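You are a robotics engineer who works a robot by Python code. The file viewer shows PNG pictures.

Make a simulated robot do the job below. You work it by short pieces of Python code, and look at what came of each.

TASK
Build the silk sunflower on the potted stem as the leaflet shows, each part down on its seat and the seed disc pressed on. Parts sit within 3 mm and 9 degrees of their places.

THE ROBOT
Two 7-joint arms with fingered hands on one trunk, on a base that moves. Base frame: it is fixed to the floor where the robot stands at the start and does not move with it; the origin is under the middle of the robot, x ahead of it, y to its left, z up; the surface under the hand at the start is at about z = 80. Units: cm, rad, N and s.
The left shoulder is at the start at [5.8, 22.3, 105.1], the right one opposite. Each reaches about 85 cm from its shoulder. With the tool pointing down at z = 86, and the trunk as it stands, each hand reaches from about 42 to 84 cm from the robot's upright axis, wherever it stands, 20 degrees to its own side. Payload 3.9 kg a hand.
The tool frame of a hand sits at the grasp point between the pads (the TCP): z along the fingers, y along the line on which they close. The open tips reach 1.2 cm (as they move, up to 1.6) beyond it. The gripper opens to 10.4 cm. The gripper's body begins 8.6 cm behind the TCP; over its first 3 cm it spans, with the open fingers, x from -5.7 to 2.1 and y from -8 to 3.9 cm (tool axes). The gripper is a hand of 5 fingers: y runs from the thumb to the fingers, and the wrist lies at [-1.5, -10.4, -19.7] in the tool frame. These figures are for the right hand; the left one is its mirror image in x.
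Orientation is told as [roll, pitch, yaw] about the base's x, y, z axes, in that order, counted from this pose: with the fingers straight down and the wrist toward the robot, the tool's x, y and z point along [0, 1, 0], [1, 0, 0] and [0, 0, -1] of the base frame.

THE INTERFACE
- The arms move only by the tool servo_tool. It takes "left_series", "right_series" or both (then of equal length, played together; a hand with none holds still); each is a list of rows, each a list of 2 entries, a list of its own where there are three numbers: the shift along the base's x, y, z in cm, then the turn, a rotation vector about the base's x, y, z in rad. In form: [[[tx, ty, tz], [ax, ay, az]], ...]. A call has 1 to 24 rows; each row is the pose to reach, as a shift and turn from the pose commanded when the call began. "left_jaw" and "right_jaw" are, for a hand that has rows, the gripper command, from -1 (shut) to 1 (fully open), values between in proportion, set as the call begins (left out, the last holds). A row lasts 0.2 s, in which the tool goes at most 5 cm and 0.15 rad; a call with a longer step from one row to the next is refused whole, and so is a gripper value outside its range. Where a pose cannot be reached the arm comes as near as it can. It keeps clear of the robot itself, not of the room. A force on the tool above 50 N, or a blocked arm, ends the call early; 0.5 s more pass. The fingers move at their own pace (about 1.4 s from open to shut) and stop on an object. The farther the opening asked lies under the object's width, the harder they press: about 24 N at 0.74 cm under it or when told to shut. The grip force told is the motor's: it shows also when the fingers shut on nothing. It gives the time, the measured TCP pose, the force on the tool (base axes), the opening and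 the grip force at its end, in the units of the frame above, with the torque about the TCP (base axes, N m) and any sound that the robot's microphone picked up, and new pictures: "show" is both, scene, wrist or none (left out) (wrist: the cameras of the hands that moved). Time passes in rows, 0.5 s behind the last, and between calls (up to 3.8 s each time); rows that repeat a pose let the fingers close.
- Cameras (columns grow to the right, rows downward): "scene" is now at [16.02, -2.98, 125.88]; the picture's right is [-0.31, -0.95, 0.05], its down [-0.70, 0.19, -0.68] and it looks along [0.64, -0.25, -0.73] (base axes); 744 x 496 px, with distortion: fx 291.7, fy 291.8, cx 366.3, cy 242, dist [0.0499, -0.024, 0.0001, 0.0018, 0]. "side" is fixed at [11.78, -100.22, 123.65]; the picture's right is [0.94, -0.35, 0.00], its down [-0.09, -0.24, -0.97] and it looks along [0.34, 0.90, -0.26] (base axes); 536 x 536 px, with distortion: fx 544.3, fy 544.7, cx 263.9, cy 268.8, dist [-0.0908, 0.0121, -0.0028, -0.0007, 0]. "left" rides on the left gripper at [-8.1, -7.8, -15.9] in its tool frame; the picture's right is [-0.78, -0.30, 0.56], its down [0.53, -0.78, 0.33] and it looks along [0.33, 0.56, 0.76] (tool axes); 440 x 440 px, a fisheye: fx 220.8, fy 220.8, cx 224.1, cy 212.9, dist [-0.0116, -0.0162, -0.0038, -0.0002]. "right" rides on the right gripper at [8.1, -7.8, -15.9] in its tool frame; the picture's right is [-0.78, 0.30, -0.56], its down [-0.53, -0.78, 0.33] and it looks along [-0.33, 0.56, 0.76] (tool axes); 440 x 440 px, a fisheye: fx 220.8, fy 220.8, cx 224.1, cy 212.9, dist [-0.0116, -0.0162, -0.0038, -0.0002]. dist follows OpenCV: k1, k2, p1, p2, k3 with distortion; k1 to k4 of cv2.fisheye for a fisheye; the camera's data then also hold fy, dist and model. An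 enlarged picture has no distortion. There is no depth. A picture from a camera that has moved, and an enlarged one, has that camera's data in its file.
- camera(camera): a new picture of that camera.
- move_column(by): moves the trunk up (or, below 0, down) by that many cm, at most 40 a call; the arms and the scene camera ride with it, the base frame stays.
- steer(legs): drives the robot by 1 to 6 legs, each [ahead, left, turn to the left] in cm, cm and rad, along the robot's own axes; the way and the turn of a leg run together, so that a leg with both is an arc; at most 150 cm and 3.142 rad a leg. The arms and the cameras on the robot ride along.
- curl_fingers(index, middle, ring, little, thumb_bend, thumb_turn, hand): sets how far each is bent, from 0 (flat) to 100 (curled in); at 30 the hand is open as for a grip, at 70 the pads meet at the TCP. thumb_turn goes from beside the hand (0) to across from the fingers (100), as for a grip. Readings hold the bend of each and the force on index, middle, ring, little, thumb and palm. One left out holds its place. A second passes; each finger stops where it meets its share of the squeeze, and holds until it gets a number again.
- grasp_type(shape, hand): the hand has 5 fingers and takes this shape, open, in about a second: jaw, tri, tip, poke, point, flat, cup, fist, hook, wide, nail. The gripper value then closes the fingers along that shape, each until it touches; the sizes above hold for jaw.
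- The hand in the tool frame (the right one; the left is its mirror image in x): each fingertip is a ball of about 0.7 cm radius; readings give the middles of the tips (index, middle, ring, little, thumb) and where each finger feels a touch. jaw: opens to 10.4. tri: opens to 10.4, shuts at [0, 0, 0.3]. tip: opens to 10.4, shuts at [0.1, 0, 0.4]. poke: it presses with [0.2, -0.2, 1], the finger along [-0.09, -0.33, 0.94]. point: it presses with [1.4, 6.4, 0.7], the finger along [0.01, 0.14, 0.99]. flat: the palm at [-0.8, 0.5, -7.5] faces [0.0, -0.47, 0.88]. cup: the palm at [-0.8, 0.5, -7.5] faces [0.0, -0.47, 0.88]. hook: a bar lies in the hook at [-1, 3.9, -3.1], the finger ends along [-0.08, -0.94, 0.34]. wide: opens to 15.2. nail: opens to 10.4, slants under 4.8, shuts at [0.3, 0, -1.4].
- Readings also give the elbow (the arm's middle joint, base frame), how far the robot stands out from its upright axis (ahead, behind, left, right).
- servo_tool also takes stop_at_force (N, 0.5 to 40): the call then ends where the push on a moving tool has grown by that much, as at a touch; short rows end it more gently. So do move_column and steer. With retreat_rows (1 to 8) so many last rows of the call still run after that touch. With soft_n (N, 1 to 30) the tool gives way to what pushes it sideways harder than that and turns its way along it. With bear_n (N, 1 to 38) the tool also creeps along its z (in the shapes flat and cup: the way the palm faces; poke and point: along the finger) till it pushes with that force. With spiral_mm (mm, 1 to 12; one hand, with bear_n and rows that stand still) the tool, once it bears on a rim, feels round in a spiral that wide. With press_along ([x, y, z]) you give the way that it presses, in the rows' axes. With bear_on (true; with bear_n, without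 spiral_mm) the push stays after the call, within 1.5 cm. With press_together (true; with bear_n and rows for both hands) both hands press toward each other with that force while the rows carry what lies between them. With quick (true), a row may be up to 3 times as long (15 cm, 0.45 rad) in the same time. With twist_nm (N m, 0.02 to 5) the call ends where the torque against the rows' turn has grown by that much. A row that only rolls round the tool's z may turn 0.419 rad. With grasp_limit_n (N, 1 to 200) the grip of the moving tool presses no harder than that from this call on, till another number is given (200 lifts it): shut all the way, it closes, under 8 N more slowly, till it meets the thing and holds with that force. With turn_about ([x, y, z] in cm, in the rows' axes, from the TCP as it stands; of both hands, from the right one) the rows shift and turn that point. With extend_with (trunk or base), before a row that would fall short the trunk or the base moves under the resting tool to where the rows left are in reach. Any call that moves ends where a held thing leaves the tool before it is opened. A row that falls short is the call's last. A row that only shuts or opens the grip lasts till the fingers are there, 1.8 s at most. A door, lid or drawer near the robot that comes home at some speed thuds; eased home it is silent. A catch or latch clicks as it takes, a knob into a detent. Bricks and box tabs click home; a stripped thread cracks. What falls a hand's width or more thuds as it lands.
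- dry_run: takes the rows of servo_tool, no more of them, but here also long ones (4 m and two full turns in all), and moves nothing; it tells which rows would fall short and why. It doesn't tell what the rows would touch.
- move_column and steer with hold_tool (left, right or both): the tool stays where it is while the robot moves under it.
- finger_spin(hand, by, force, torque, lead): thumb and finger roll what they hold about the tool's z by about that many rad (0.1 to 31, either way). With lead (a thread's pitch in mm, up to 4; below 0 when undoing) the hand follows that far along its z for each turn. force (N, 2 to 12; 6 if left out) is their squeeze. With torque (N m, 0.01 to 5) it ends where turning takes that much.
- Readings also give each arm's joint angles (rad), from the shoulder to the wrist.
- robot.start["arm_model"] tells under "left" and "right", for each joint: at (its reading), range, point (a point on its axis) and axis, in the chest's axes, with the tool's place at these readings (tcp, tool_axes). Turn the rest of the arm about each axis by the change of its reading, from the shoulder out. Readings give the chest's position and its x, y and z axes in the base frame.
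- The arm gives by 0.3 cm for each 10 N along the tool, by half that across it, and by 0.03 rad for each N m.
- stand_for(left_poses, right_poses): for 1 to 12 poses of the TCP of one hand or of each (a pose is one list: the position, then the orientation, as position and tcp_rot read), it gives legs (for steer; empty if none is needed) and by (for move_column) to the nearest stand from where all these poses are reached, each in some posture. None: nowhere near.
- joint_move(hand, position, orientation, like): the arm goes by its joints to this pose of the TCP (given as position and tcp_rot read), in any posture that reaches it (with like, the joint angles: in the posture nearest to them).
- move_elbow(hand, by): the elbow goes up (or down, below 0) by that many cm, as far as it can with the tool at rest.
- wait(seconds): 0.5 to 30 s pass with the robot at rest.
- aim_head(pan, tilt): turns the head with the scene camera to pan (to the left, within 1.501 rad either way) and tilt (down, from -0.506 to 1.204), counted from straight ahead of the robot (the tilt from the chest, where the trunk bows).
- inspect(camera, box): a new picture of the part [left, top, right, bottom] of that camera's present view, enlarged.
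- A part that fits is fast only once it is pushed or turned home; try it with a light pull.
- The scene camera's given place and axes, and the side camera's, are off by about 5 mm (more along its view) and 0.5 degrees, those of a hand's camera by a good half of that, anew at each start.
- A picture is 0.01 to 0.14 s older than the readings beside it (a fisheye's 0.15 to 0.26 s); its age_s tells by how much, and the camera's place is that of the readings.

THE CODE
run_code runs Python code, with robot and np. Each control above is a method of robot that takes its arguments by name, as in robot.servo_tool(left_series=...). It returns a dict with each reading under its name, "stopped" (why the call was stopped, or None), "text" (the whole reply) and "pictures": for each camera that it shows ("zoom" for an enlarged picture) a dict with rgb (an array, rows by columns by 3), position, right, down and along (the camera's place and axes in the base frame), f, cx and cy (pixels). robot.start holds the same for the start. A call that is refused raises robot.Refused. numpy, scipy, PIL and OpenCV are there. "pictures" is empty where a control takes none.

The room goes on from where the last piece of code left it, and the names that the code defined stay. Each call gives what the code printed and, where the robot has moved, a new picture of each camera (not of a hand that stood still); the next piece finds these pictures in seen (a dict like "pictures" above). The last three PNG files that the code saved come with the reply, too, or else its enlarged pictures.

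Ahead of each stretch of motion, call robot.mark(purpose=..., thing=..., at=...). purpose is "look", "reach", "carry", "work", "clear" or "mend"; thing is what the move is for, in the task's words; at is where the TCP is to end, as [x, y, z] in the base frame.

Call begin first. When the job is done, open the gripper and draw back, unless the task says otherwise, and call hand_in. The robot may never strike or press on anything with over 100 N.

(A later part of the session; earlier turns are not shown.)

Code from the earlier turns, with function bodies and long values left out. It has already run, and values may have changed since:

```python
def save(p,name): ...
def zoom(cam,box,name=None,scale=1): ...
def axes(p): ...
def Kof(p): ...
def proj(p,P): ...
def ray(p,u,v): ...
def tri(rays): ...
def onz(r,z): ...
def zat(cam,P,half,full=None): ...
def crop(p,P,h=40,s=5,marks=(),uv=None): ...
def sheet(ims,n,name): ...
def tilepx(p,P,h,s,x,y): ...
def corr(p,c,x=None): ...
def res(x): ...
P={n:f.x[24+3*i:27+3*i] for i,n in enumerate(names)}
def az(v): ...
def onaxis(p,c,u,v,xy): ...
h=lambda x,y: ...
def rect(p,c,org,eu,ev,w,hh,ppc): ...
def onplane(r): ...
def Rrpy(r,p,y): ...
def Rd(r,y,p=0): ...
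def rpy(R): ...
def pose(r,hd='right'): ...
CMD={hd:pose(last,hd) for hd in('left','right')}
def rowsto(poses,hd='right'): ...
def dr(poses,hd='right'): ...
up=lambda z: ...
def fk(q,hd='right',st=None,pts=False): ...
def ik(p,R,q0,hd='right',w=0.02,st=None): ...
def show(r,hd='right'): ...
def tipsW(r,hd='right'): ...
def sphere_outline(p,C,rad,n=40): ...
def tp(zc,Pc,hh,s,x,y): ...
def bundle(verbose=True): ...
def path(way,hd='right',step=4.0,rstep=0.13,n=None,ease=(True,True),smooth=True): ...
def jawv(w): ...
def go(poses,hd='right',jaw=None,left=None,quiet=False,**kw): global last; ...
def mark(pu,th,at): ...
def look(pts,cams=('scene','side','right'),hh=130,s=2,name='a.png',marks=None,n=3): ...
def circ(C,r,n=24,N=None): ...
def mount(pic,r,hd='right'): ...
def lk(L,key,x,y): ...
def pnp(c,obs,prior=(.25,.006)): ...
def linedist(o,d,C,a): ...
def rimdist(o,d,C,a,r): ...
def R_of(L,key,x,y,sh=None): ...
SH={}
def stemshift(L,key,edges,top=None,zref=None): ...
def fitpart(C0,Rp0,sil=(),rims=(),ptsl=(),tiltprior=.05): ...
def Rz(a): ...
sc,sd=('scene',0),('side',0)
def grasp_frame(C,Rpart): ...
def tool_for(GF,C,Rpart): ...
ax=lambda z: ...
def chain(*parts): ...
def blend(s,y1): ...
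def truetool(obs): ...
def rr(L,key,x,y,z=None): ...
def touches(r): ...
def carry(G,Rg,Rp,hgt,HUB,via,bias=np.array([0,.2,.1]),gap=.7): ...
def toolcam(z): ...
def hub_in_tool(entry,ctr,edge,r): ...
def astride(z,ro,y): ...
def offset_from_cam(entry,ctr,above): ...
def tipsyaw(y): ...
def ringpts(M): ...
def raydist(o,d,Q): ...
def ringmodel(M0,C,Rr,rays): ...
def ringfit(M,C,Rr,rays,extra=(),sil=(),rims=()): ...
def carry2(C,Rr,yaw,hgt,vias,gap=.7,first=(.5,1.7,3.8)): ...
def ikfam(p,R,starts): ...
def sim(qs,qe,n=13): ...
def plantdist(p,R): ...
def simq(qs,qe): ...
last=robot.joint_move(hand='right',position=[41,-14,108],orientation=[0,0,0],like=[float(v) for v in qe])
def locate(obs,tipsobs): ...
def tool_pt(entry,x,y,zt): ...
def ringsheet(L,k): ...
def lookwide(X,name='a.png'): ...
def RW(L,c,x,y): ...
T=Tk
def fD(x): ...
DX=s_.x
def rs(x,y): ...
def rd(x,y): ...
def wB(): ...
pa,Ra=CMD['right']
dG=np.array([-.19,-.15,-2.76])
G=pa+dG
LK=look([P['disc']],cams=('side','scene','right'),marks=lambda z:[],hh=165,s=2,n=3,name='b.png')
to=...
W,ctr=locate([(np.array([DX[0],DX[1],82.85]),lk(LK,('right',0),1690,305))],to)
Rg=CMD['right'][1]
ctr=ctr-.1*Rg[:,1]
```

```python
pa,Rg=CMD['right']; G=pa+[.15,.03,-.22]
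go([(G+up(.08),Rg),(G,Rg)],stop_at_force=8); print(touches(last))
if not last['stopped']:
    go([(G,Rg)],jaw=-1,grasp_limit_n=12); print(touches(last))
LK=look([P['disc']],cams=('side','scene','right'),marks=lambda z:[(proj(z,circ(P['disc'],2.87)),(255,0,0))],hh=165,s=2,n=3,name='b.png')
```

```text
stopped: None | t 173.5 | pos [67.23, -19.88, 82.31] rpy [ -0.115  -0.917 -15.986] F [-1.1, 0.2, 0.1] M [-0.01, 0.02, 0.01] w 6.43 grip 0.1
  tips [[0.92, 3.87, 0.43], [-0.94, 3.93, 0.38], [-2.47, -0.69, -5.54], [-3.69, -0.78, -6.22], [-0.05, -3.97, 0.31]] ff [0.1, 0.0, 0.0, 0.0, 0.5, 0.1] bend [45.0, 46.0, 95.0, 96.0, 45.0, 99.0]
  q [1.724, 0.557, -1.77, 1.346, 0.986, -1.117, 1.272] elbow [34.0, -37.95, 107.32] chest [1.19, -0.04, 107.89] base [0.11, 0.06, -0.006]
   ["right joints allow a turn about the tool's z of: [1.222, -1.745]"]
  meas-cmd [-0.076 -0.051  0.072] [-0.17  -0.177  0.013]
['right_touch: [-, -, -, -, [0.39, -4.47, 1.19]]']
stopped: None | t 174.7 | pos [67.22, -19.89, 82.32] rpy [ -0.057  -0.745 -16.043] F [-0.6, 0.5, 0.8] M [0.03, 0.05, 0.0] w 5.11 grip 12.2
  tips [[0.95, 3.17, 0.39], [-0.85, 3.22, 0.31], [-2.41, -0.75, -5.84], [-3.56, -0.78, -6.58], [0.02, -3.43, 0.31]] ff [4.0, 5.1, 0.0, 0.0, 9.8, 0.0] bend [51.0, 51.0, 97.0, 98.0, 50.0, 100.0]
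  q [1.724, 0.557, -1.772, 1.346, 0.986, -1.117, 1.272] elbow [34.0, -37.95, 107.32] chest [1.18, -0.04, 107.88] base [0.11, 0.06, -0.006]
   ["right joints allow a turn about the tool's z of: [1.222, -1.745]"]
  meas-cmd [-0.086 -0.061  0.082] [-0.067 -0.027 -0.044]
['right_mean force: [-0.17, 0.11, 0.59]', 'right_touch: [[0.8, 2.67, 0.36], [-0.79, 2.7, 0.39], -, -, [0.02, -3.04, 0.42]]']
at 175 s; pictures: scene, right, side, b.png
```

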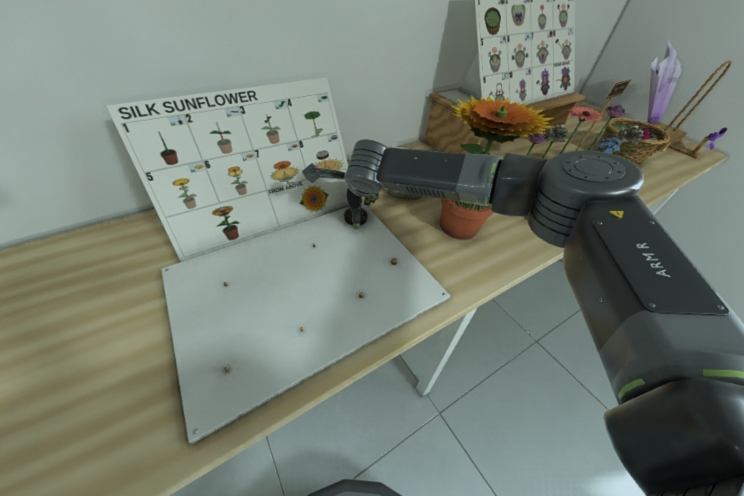

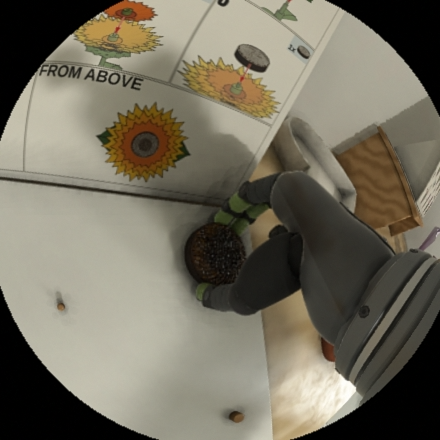

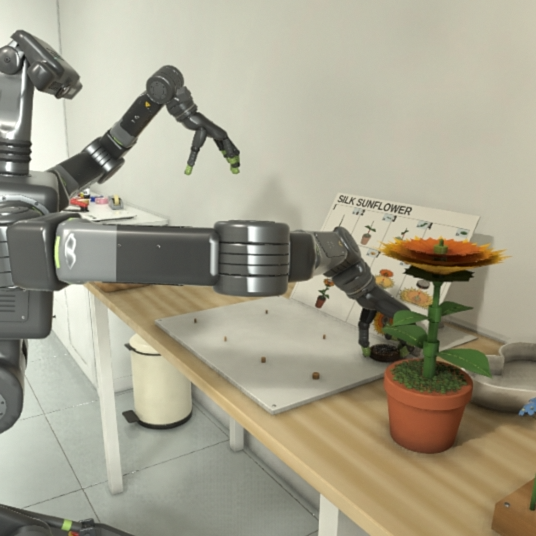

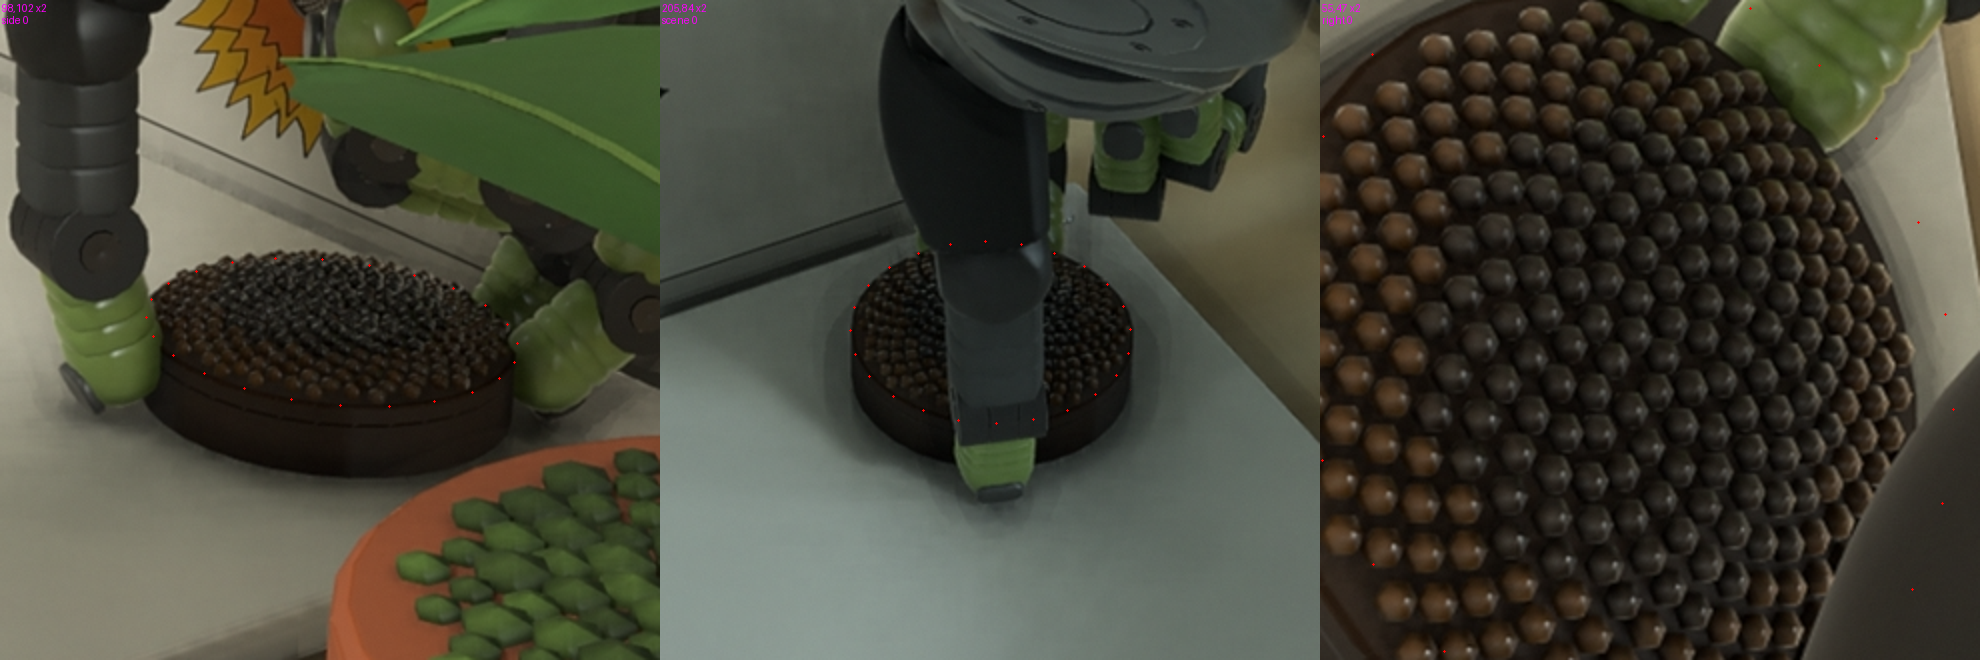

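```python
HD=DX[4]-DX[3]
way,H,GF=carry2(P['disc'],np.eye(3),0,HD,[([66.8,-20.0,92],.1),([65.3,-21.5,102.5],.4),([62.6,-27.5,111.0],.75)],gap=.75,first=(.3,.9,2.2))
t=robot.dry_run(right_series=rowsto(way))['text']; print(len(way),t)
for p_,R_ in way: print(p_,np.degrees(rpy(R_)).round(1))
if t.startswith('every'):
    mark('carry','seed disc',H+up(-.75)); go(way); print(touches(last))
    LB=look([T+up(1.2)],cams=('scene','side'),marks=lambda z:[],hh=165,s=3,n=2,name='b.png')
```

```text
16 every row is in reach
right fingertips at the last pose, as now bent (base frame): [[61.5, -44.1, 110.7], [61.0, -45.9, 110.7], [56.8, -46.2, 116.8], [56.3, -47.3, 117.5], [54.8, -43.1, 110.7]]
[ 67.306 -19.829  82.538] [  0.   -0.7 -16. ]
[ 67.306 -19.829  83.138] [  0.   -0.7 -16. ]
[ 67.306 -19.829  84.438] [  0.   -0.7 -16. ]
[ 67.094 -19.882  88.348] [  0.   -0.7 -16. ]
[ 66.777 -20.01   92.25 ] [  0.   -0.7 -16. ]
[ 66.345 -20.332  96.129] [  0.   -0.7 -16. ]
[ 65.775 -20.931  99.956] [  0.   -0.7 -16. ]
[ 65.033 -21.865 103.683] [  0.   -0.7 -16. ]
[ 64.072 -23.506 107.1  ] [  0.   -0.7 -16. ]
[ 63.052 -25.881 110.024] [  0.   -0.7 -16. ]
[ 62.34  -29.379 111.489] [  0.   -0.7 -16. ]
[ 61.987 -33.24  112.028] [  0.   -0.7 -16. ]
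[ 61.138 -37.051 112.021] [  0.   -0.7 -16. ]
[ 59.637 -40.655 111.72 ] [  0.   -0.7 -16. ]
[ 58.695 -42.996 111.397] [  0.   -0.7 -16. ]
[ 58.3   -44.057 111.082] [  0.   -0.7 -16. ]
stopped: None | t 178.4 | pos [58.19, -44.17, 111.05] rpy [ -0.057  -0.917 -15.928] F [-0.3, -0.6, -0.2] M [0.02, -0.01, 0.0] w 4.95 grip 11.9
  tips [[0.91, 3.07, 0.43], [-0.93, 3.15, 0.43], [-2.52, -0.48, -6.59], [-3.65, -0.62, -6.99], [0.02, -3.43, 0.31]] ff [5.3, 6.1, 0.2, 0.1, 10.9, 0.0] bend [51.0, 51.0, 100.0, 100.0, 51.0, 100.0]
  q [2.203, 1.021, -1.552, 1.307, 1.358, -1.496, 0.525] elbow [21.56, -49.02, 116.49] chest [1.14, -0.12, 107.73] base [0.11, 0.06, -0.006]
   ["right joints allow a turn about the tool's z of: [1.745, -1.222]"]
  meas-cmd [-0.11  -0.113 -0.032] [-0.115 -0.193  0.071]
['right_touch: [[0.83, 2.69, 0.49], [-0.8, 2.71, 0.38], -, -, [-0.1, -3.07, 0.36]]']
at 178 s; pictures: scene, right, side, b.png
```

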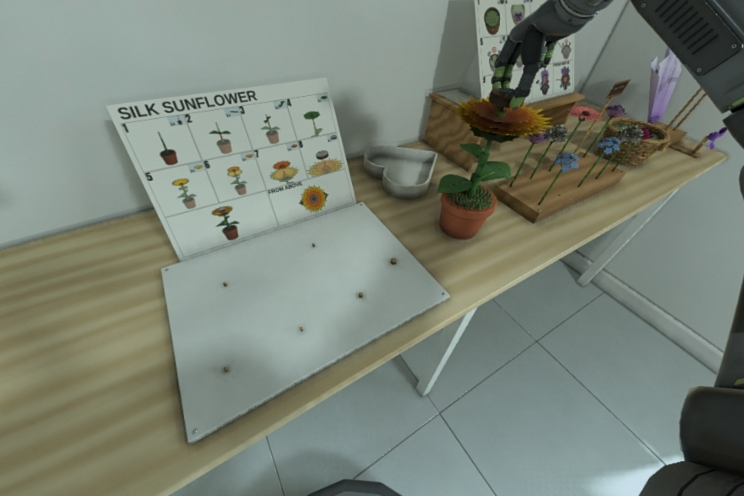

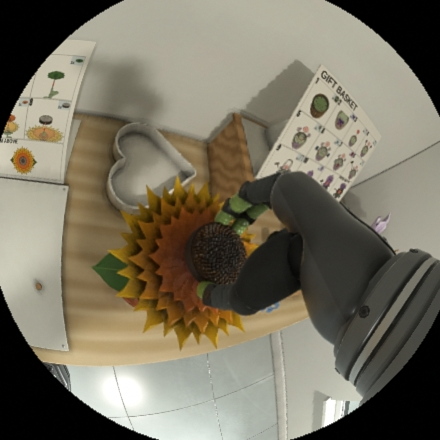

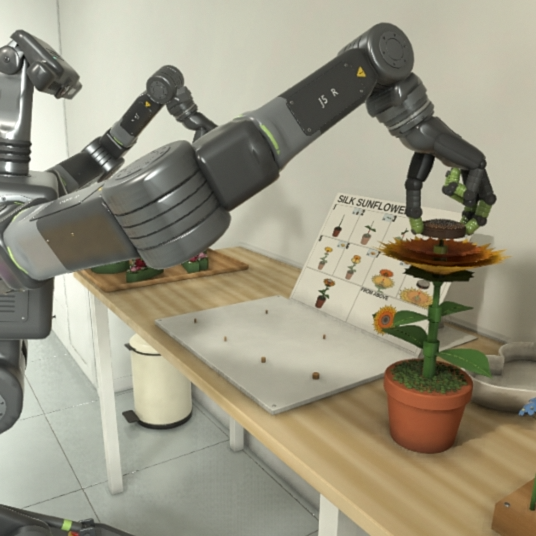

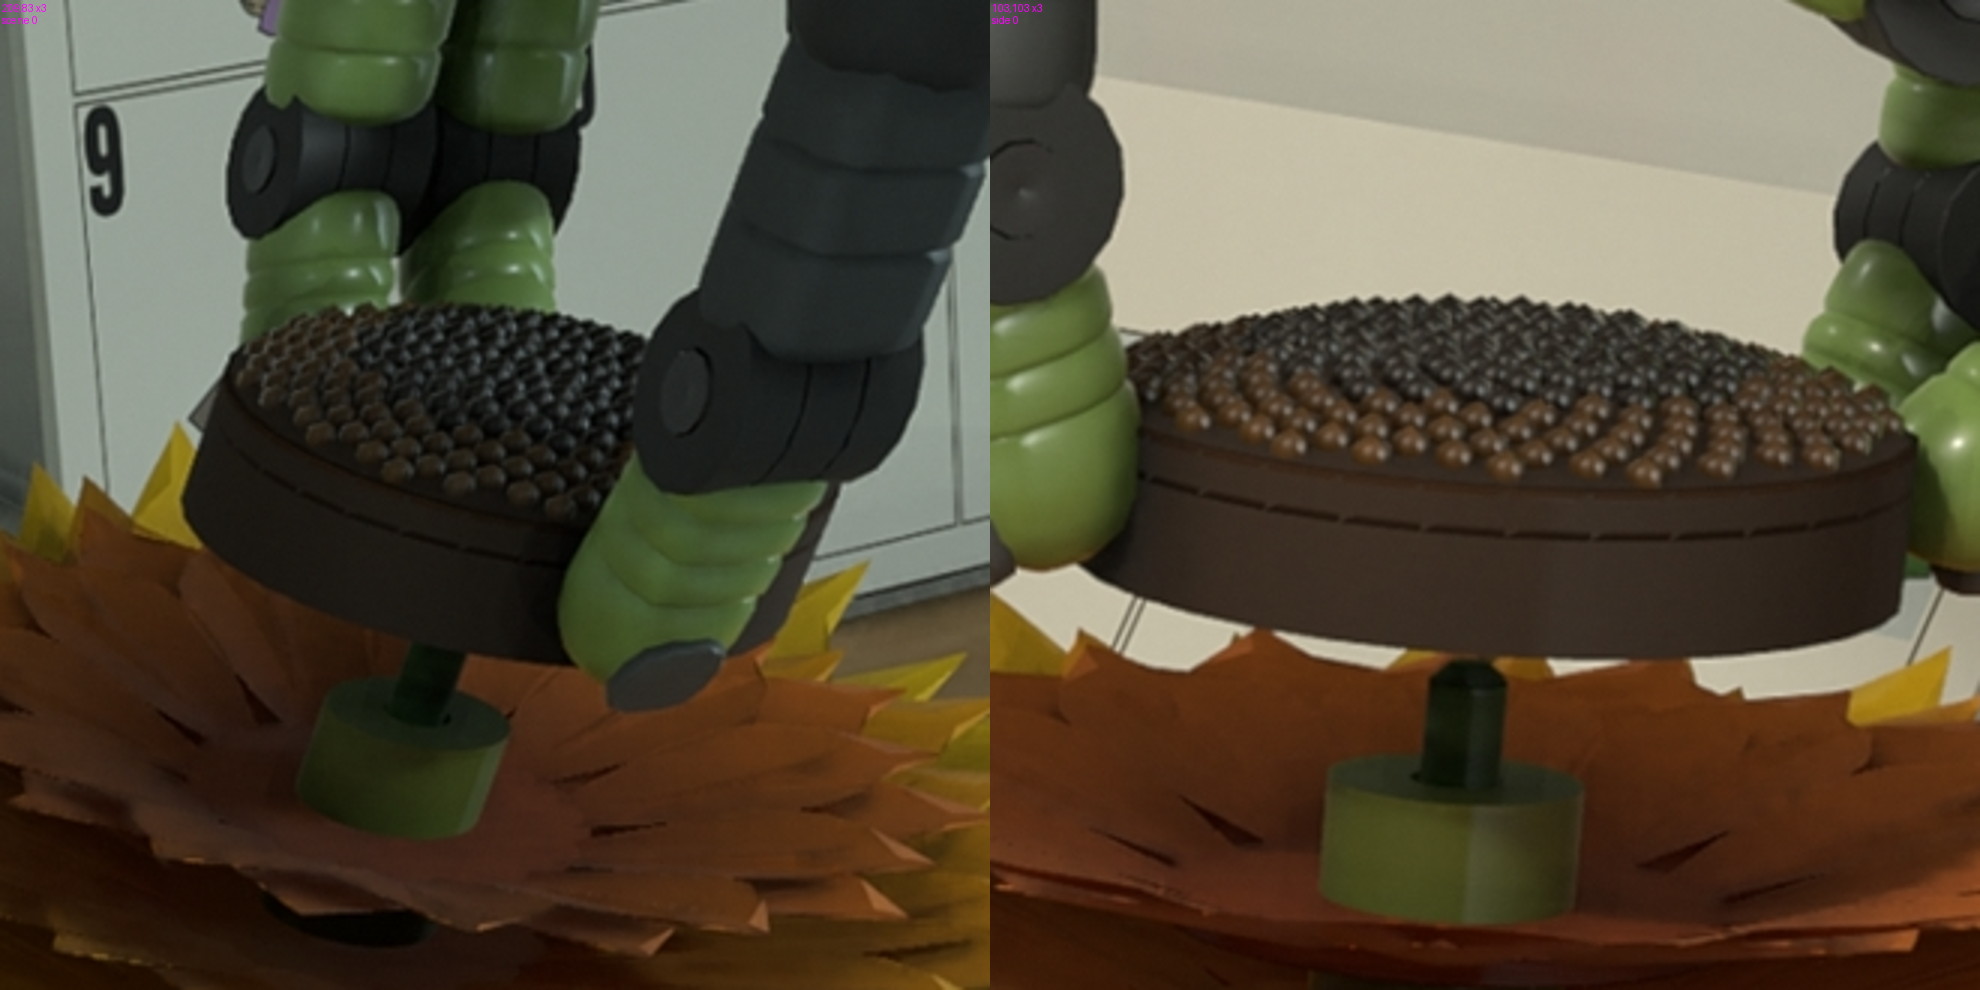

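```python
SH.clear()
stemshift(LB,sc,[(410,650),(392,700),(464,662),(444,715)])
stemshift(LB,sd,[(1427,685),(1422,770),(1506,688),(1502,775)])
RD=DX[2]
sil=[(R_of(LB,sc,*q),RD) for q in[(222,385),(184,492),(839,487),(790,608)]]+[(R_of(LB,sd,*q),RD) for q in[(1915,460),(1901,605)]]
rims=[(R_of(LB,sc,*q),-HD,RD) for q in[(205,547),(300,605),(420,643),(550,663),(745,652)]]+[(R_of(LB,sd,*q),-HD,RD) for q in[(1095,573),(1200,612),(1400,647),(1600,659),(1800,647),(1880,625)]]
rims+=[(R_of(LB,sc,*q),0,RD) for q in[(260,420),(330,470),(430,510),(560,535)]]+[(R_of(LB,sd,*q),0,RD) for q in[(1160,440),(1300,465),(1500,488),(1700,490),(1850,474)]]
C,Rr=fitpart(T+up(1.9),np.eye(3),sil,rims)
print(C-T,'bottom',C-HD*Rr[:,2]-T)
ims=[]
for key in(sc,sd):
    z,zc,X,hh,s=LB[key]; sh=SH[key[0]]
    ims.append(crop(zc,X,hh,s,[(proj(zc,np.r_[circ(C-sh,RD,48,Rr),circ(C-sh-HD*Rr[:,2],RD,48,Rr)]),(255,0,0)),(proj(zc,np.array([C-sh-HD*Rr[:,2],T-sh])),(255,255,0))]))
sheet(ims,2,'a.png')
```

```text
shift scene [-0.007 -0.008  0.   ] [np.float64(-0.261), np.float64(-0.262), np.float64(0.264), np.float64(0.259)]
shift side [ 0.001 -0.001  0.   ] [np.float64(-0.287), np.float64(-0.267), np.float64(0.262), np.float64(0.291)]
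res [-0.01 -0.   -0.02  0.   -0.01 -0.    0.01  0.   -0.01 -0.04 -0.02  0.   -0.    0.01  0.01  0.01  0.01 -0.05  0.01  0.03  0.01  0.03 -0.02 -0.
 -0.01 -0.01]
top [ 58.206 -44.068 111.083] axis [-0.011 -0.016  1.   ] tilt deg 1.1013208098648395 yaw -0.022254488758905157
[-0.034 -0.081  1.843] bottom [-0.021 -0.063  0.671]
at 178 s; pictures: a.png
```

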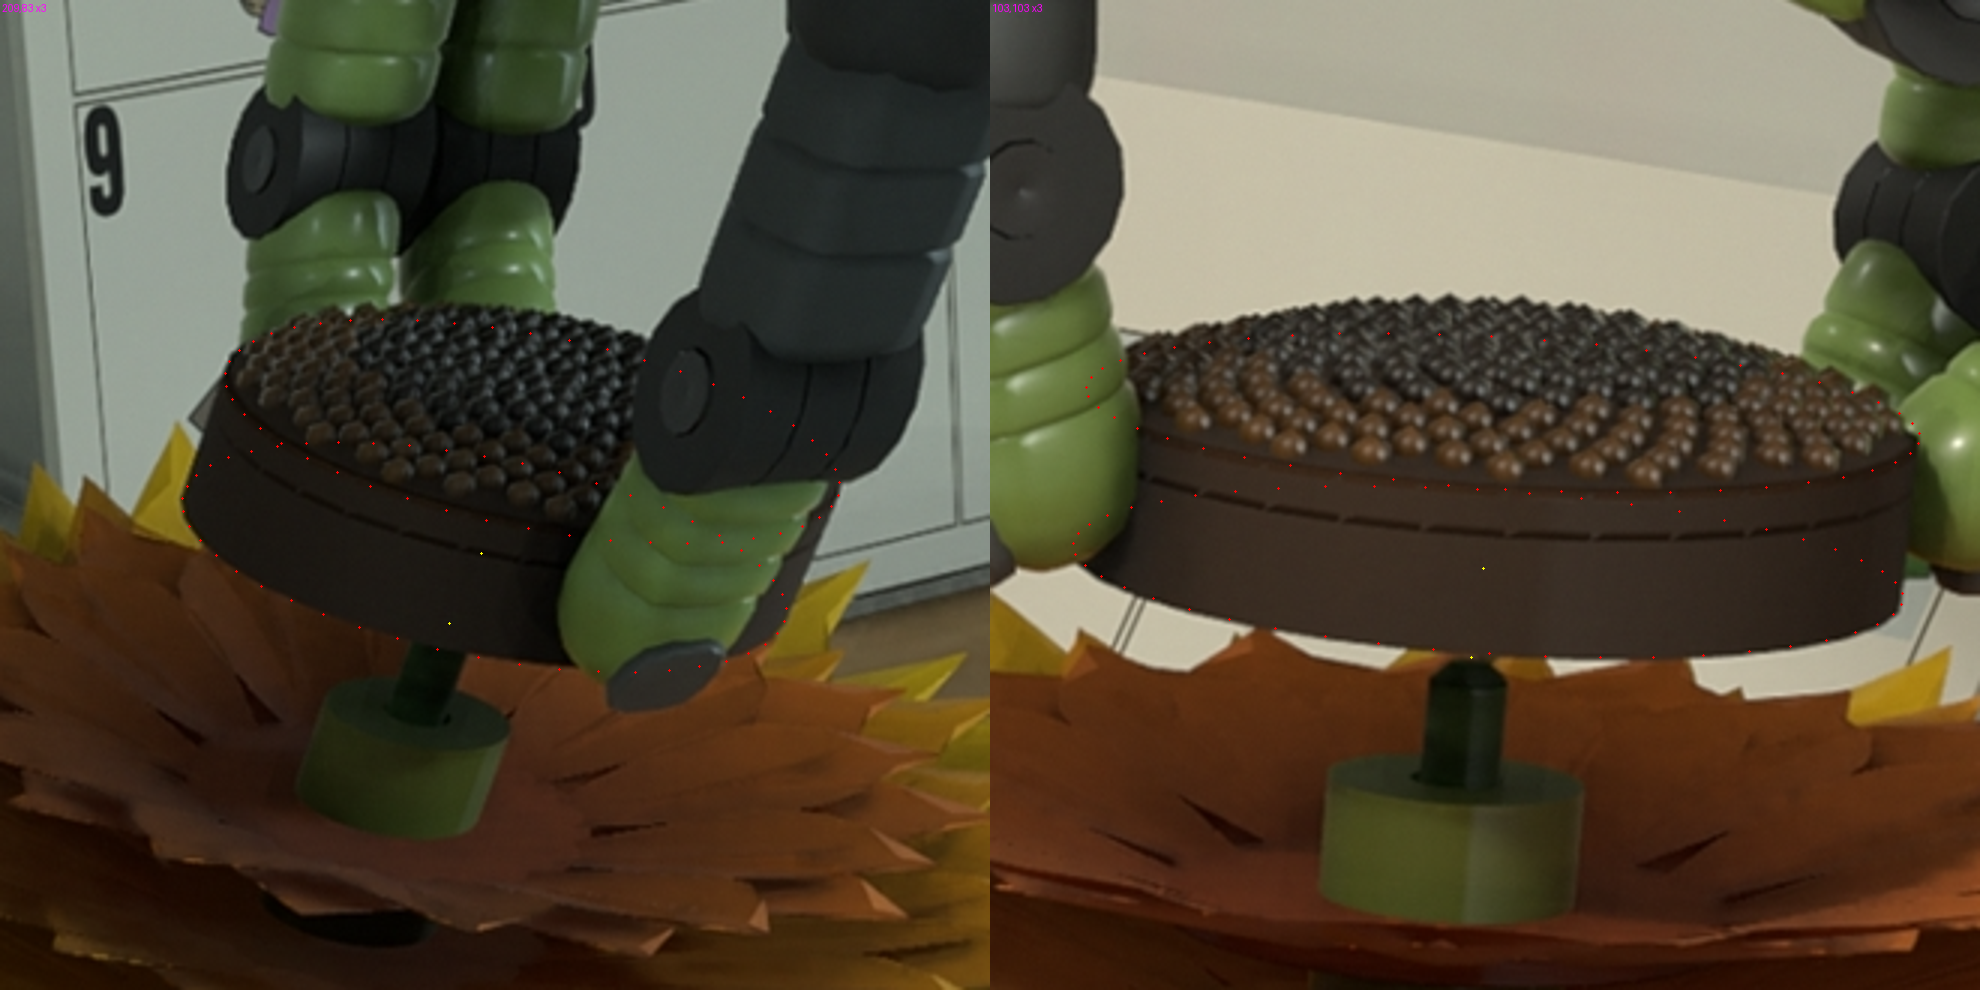

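```python
GF=grasp_frame(C,Rr)
zb=[109.75,109.5,109.3,109.12,108.95,108.8,108.65,108.5,108.38]
poses=[tool_for(GF,ax(z+HD),np.eye(3)) for z in zb]
mark('work','seed disc',poses[-1][0])
r=go(poses,stop_at_force=4); print(touches(last)); print([l for l in r['text'].split('\n') if 'sound' in l or 'click' in l or 'heard' in l])
LB=look([T+up(.3)],cams=('scene','side'),marks=lambda z:[],hh=165,s=3,n=2,name='b.png')
```

```text
stopped: None | t 181.2 | pos [58.17, -44.01, 109.54] rpy [ -1.146  -0.344 -16.1  ] F [1.9, -1.9, 2.9] M [-0.03, 0.0, -0.01] w 4.93 grip 12.1
  tips [[0.91, 3.07, 0.43], [-0.83, 3.19, 0.41], [-2.52, -0.48, -6.59], [-3.65, -0.62, -6.99], [-0.08, -3.39, 0.25]] ff [5.4, 7.3, 0.1, 0.0, 11.4, 0.0] bend [51.0, 51.0, 100.0, 100.0, 50.0, 100.0]
  q [2.173, 1.031, -1.564, 1.34, 1.344, -1.48, 0.546] elbow [21.12, -49.54, 115.95] chest [1.07, 0.02, 108.07] base [0.11, 0.06, -0.006]
   ["right joints allow a turn about the tool's z of: [1.745, -1.396]"]
  meas-cmd [-0.164 -0.034 -0.009] [-0.109  0.015 -0.127]
['right_touch: [[0.77, 2.68, 0.36], [-0.83, 2.74, 0.29], -, -, [-0.27, -2.85, 0.18]]']
[]
at 181 s; pictures: scene, right, side, b.png
```

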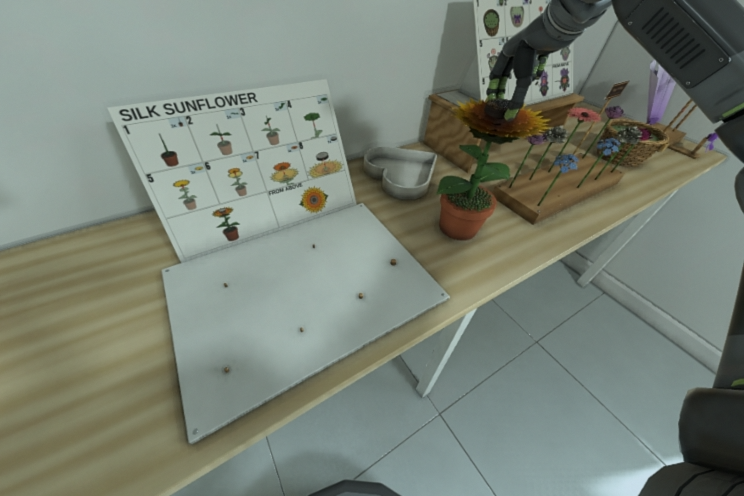

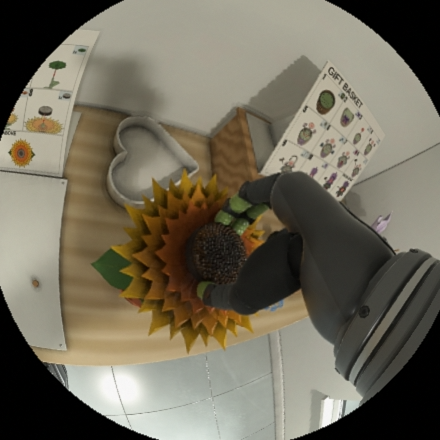

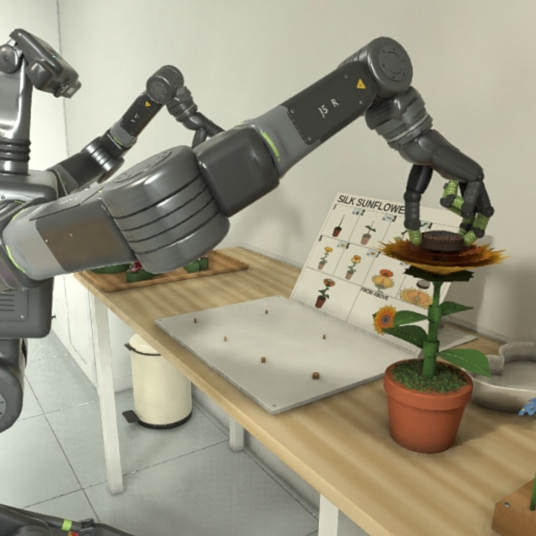

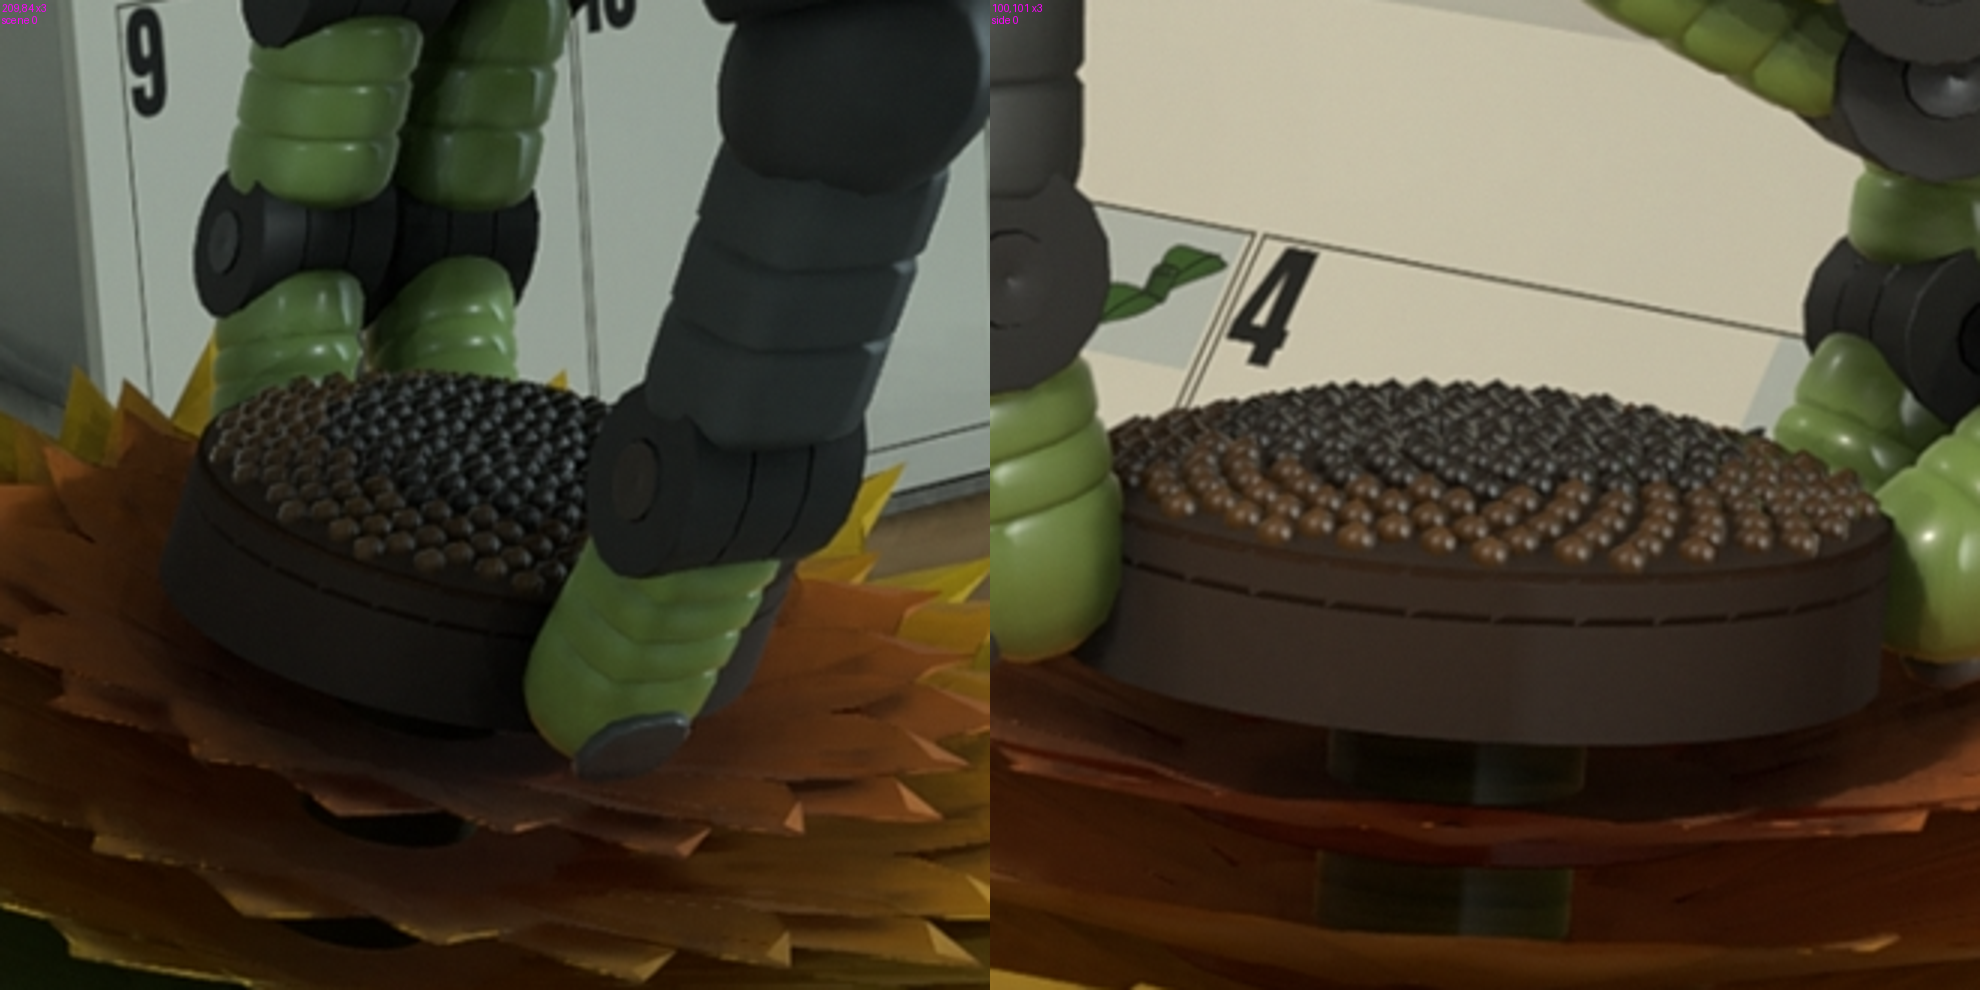

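```python
SH.clear()
def discfit(L,silS,silD_,botS,botD_,topS,topD_,C0):
    sil=[(R_of(L,sc,*q),RD) for q in silS]+[(R_of(L,sd,*q),RD) for q in silD_]
    rims=[(R_of(L,sc,*q),-HD,RD) for q in botS]+[(R_of(L,sd,*q),-HD,RD) for q in botD_]+[(R_of(L,sc,*q),0,RD) for q in topS]+[(R_of(L,sd,*q),0,RD) for q in topD_]
    C,Rr=fitpart(C0,np.eye(3),sil,rims); print('bottom centre',C-HD*Rr[:,2],'off axis',(C-HD*Rr[:,2]-T)[:2]); return C,Rr
C,Rr=discfit(LB,[(197,455),(162,565),(795,566),(752,680)],[(1892,540),(1879,690)],[(190,628),(300,690),(420,720),(510,730),(720,712)],[(1085,662),(1200,703),(1400,735),(1600,745),(1800,729),(1860,709)],[(235,502),(320,557),(420,588),(530,605)],[(1140,525),(1300,556),(1500,574),(1700,577),(1830,558)],T+up(.35))
print(last['text'])
```

```text
res [ 0.    0.   -0.01  0.01 -0.01  0.01  0.02  0.03 -0.01 -0.04  0.   -0.    0.01  0.01  0.01  0.01  0.01 -0.04  0.01 -0.   -0.03  0.03 -0.01 -0.02
 -0.01 -0.03]
top [ 58.185 -43.962 109.543] axis [-0.001  0.001  1.   ] tilt deg 0.08261064316315295 yaw -0.0016521078107818727
bottom centre [ 58.186 -43.964 108.371] off axis [-0.055  0.023]
time: 181.2
left_position: [47.34, 27.59, 112.18]
left_tcp_rot: [0.001, 0.002, 0.0]
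left_wrist_force: [0.1, 0.2, 0.1]
left_ft_torque: [-0.02, 0.01, 0.0]
left_gripper_width: 10.36
left_finger_force: 0.0
left_shape: jaw
left_bend: [30.0, 30.0, 30.0, 30.0, 30.0, 97.0]
left_finger forces: [0.1, 0.0, 0.0, 0.0, 0.0, 0.0]
left_fingertips: [[-0.53, 5.82, 0.25], [1.08, 5.89, 0.44], [2.76, 6.1, 0.0], [4.31, 5.68, -1.87], [0.02, -5.88, 0.15]]
left_joint angles: [2.014, 1.005, -1.115, 1.862, -1.696, 1.782, -2.339]
left_elbow: [22.61, 49.0, 113.74]
right_position: [58.17, -44.01, 109.54]
right_tcp_rot: [-0.02, -0.006, -0.281]
right_wrist_force: [1.9, -1.9, 2.9]
right_ft_torque: [-0.03, 0.0, -0.01]
right_gripper_width: 4.93
right_finger_force: 12.1
right_shape: tri
right_bend: [51.0, 51.0, 100.0, 100.0, 50.0, 100.0]
right_finger forces: [5.4, 7.3, 0.1, 0.0, 11.4, 0.0]
right_fingertips: [[0.91, 3.07, 0.43], [-0.83, 3.19, 0.41], [-2.52, -0.48, -6.59], [-3.65, -0.62, -6.99], [-0.08, -3.39, 0.25]]
right_touch: [[0.77, 2.68, 0.36], [-0.83, 2.74, 0.29], -, -, [-0.27, -2.85, 0.18]]
right_joint angles: [2.173, 1.031, -1.564, 1.34, 1.344, -1.48, 0.546]
right_elbow: [21.12, -49.54, 115.95]
right joints allow a turn about the tool's z of: [1.745, -1.396]
trunk travel left (down, up): [-19.6, 19.5]
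robot x, y, heading: [0.11, 0.06, -0.006]
stands out: [64.5, 41.6, 56.6, 55.7]
chest position: [1.07, 0.02, 108.07]
chest axes: [[0.9906, 0.0, -0.1367], [0.0, 1.0, 0.0003], [0.1367, -0.0003, 0.9906]]
head pan, tilt: [-0.321, 0.654]
at 181 s; pictures: none, as the robot has not moved
```

```python
pa,Ra=CMD['right']; sft=np.array([.07,-.05,0])
mark('work','seed disc',pa+sft+up(-.3))
r=go([(pa+sft*.6,Ra)]+[(pa+sft,Ra)]*5,bear_n=12,press_along=[0,0,-1]); print(touches(last))
print('\n'.join(l for l in r['text'].split('\n') if not l.startswith(('left_','right_','chest','head','stands','robot x','trunk'))))
LB=look([T+up(.3)],cams=('scene','side'),marks=lambda z:[],hh=165,s=3,n=2,name='b.png')
```

```text
stopped: None | t 182.7 | pos [58.33, -43.96, 109.22] rpy [ -0.917  -1.203 -15.928] F [-0.6, -1.3, 10.5] M [-0.02, -0.06, 0.02] w 4.89 grip 12.4
  tips [[0.86, 3.03, 0.41], [-0.88, 3.06, 0.42], [-2.52, -0.48, -6.59], [-3.65, -0.62, -6.99], [-0.03, -3.37, 0.26]] ff [6.1, 6.4, 0.0, 0.0, 12.1, 0.0] bend [52.0, 52.0, 100.0, 100.0, 50.0, 100.0]
  q [2.162, 1.04, -1.56, 1.351, 1.337, -1.461, 0.552] elbow [21.3, -49.49, 115.58] chest [0.96, 0.1, 108.11] base [0.11, 0.06, -0.006]
   ["right joints allow a turn about the tool's z of: [1.745, -1.396]", 'heard: snap']
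  meas-cmd [-0.074  0.066 -0.329] [-0.125 -0.874  0.047]
['right_mean force: [0.02, -1.49, 9.1]', 'right_touch: [[0.94, 2.76, 0.39], [-0.91, 2.74, 0.31], -, -, [-0.06, -3.03, 0.07]]']
time: 182.7
right joints allow a turn about the tool's z of: [1.745, -1.396]
heard: snap
at 183 s; pictures: scene, side, b.png
```

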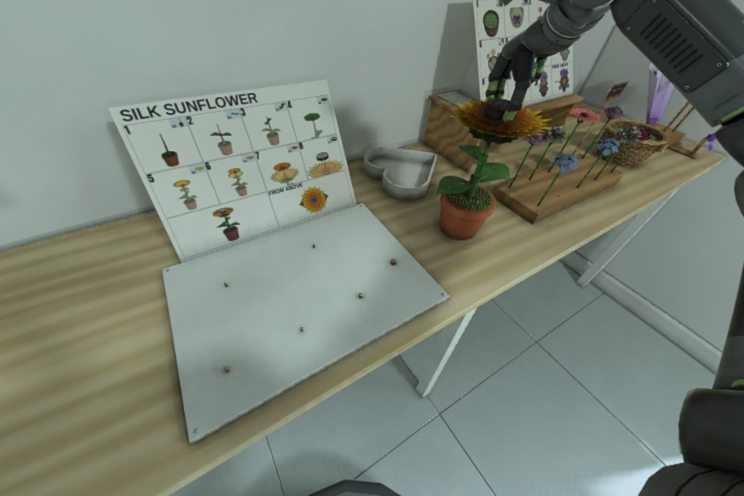

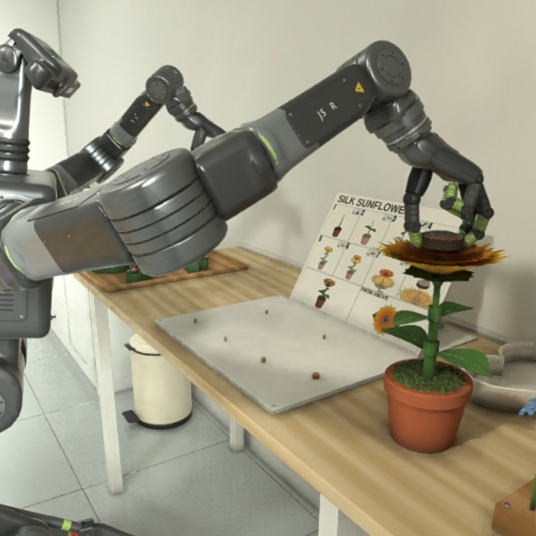

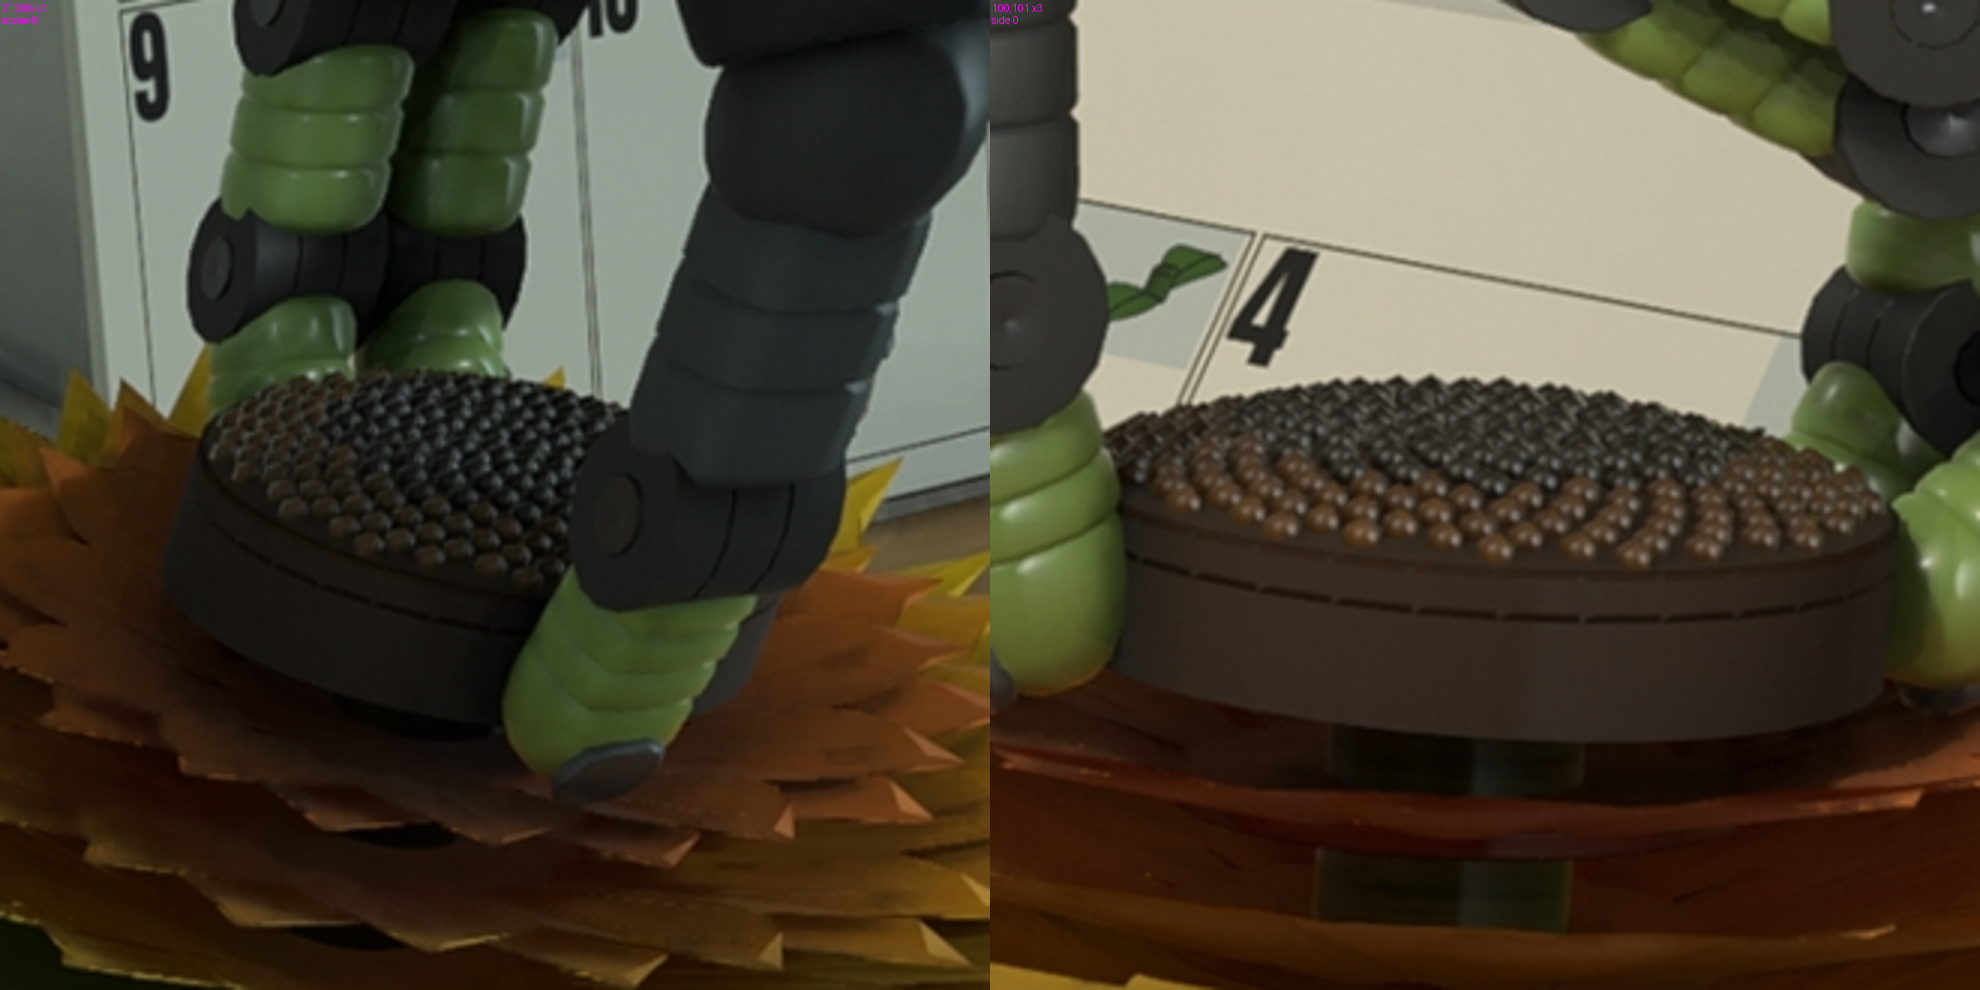

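```python
r=robot.camera(camera='right'); print(r['text'][:1800])
```

```text
taken
at 183 s; pictures: none, as the robot has not moved
```

```python
last=robot.wait(seconds=.5); show(last); print(touches(last))
```

```text
stopped: None | t 183.2 | pos [58.33, -43.96, 109.22] rpy [ -0.917  -0.974 -15.928] F [-1.0, -1.8, 10.2] M [-0.03, -0.06, 0.02] w 4.89 grip 12.1
  tips [[0.86, 3.03, 0.41], [-0.88, 3.06, 0.42], [-2.52, -0.48, -6.59], [-3.65, -0.62, -6.99], [-0.03, -3.37, 0.26]] ff [6.3, 6.4, 0.1, 0.1, 12.1, 0.0] bend [52.0, 52.0, 100.0, 100.0, 50.0, 100.0]
  q [2.162, 1.04, -1.56, 1.351, 1.337, -1.463, 0.552] elbow [21.14, -49.7, 115.69] chest [0.96, 0.1, 108.11] base [0.11, 0.06, -0.006]
['right_mean force: [-0.7, -1.54, 10.49]', 'right_touch: [[0.97, 2.7, 0.44], [-0.87, 2.74, 0.37], -, -, [-0.07, -3.06, 0.14]]']
at 183 s; pictures: scene, side
```

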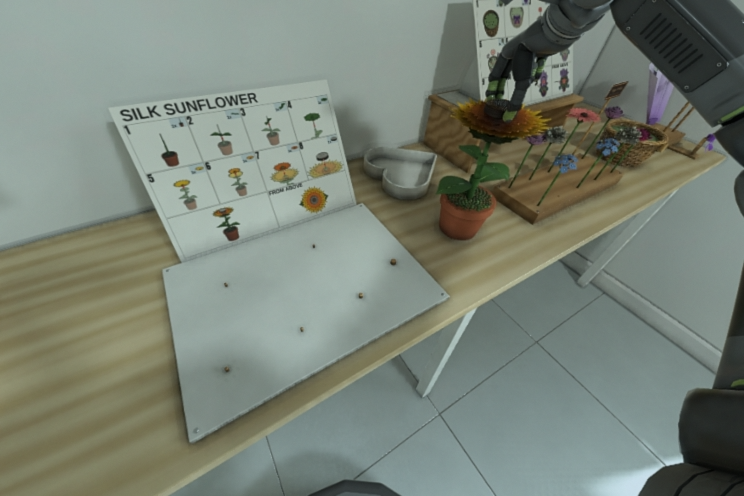

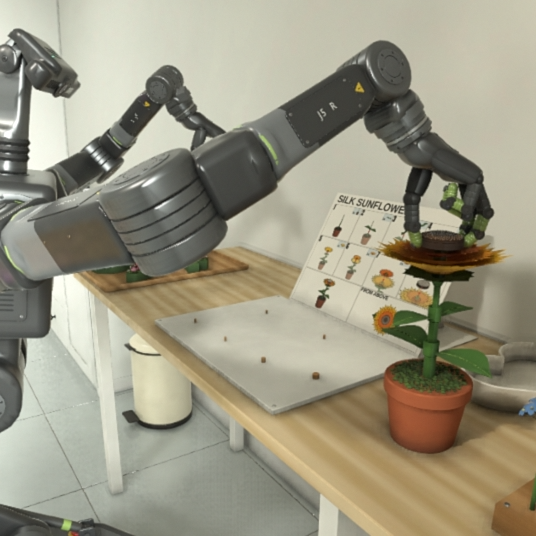

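```python
pa,Ra=CMD['right']
mark('work','seed disc',[58.3,-43.98,109.4])
go([(pa+[-.02,-.02,.22],Ra),(pa+[-.04,-.03,.44],Ra),(pa+[-.04,-.03,.44],Ra)]); print(touches(last))
LB=look([T+up(.3)],cams=('scene','side'),marks=lambda z:[],hh=165,s=3,n=2,name='b.png')
```

```text
stopped: None | t 183.8 | pos [58.31, -43.99, 109.17] rpy [ -0.974  -0.859 -15.871] F [0.9, -0.5, 4.5] M [-0.06, -0.11, 0.03] w 4.89 grip 12.2
  tips [[0.86, 3.03, 0.41], [-0.76, 3.11, 0.44], [-2.52, -0.48, -6.59], [-3.65, -0.62, -6.99], [-0.03, -3.37, 0.26]] ff [5.4, 6.5, 0.1, 0.0, 11.2, 0.0] bend [52.0, 52.0, 100.0, 100.0, 50.0, 100.0]
  q [2.164, 1.04, -1.559, 1.349, 1.339, -1.468, 0.548] elbow [21.14, -49.7, 115.69] chest [1.06, -0.0, 107.99] base [0.11, 0.06, -0.006]
   ["right joints allow a turn about the tool's z of: [1.745, -1.396]"]
  meas-cmd [-0.054  0.066 -0.819] [-0.085 -0.528  0.103]
['right_touch: [[0.81, 2.63, 0.35], [-0.79, 2.69, 0.3], -, -, [-0.06, -2.97, 0.02]]']
at 184 s; pictures: scene, side, b.png
```

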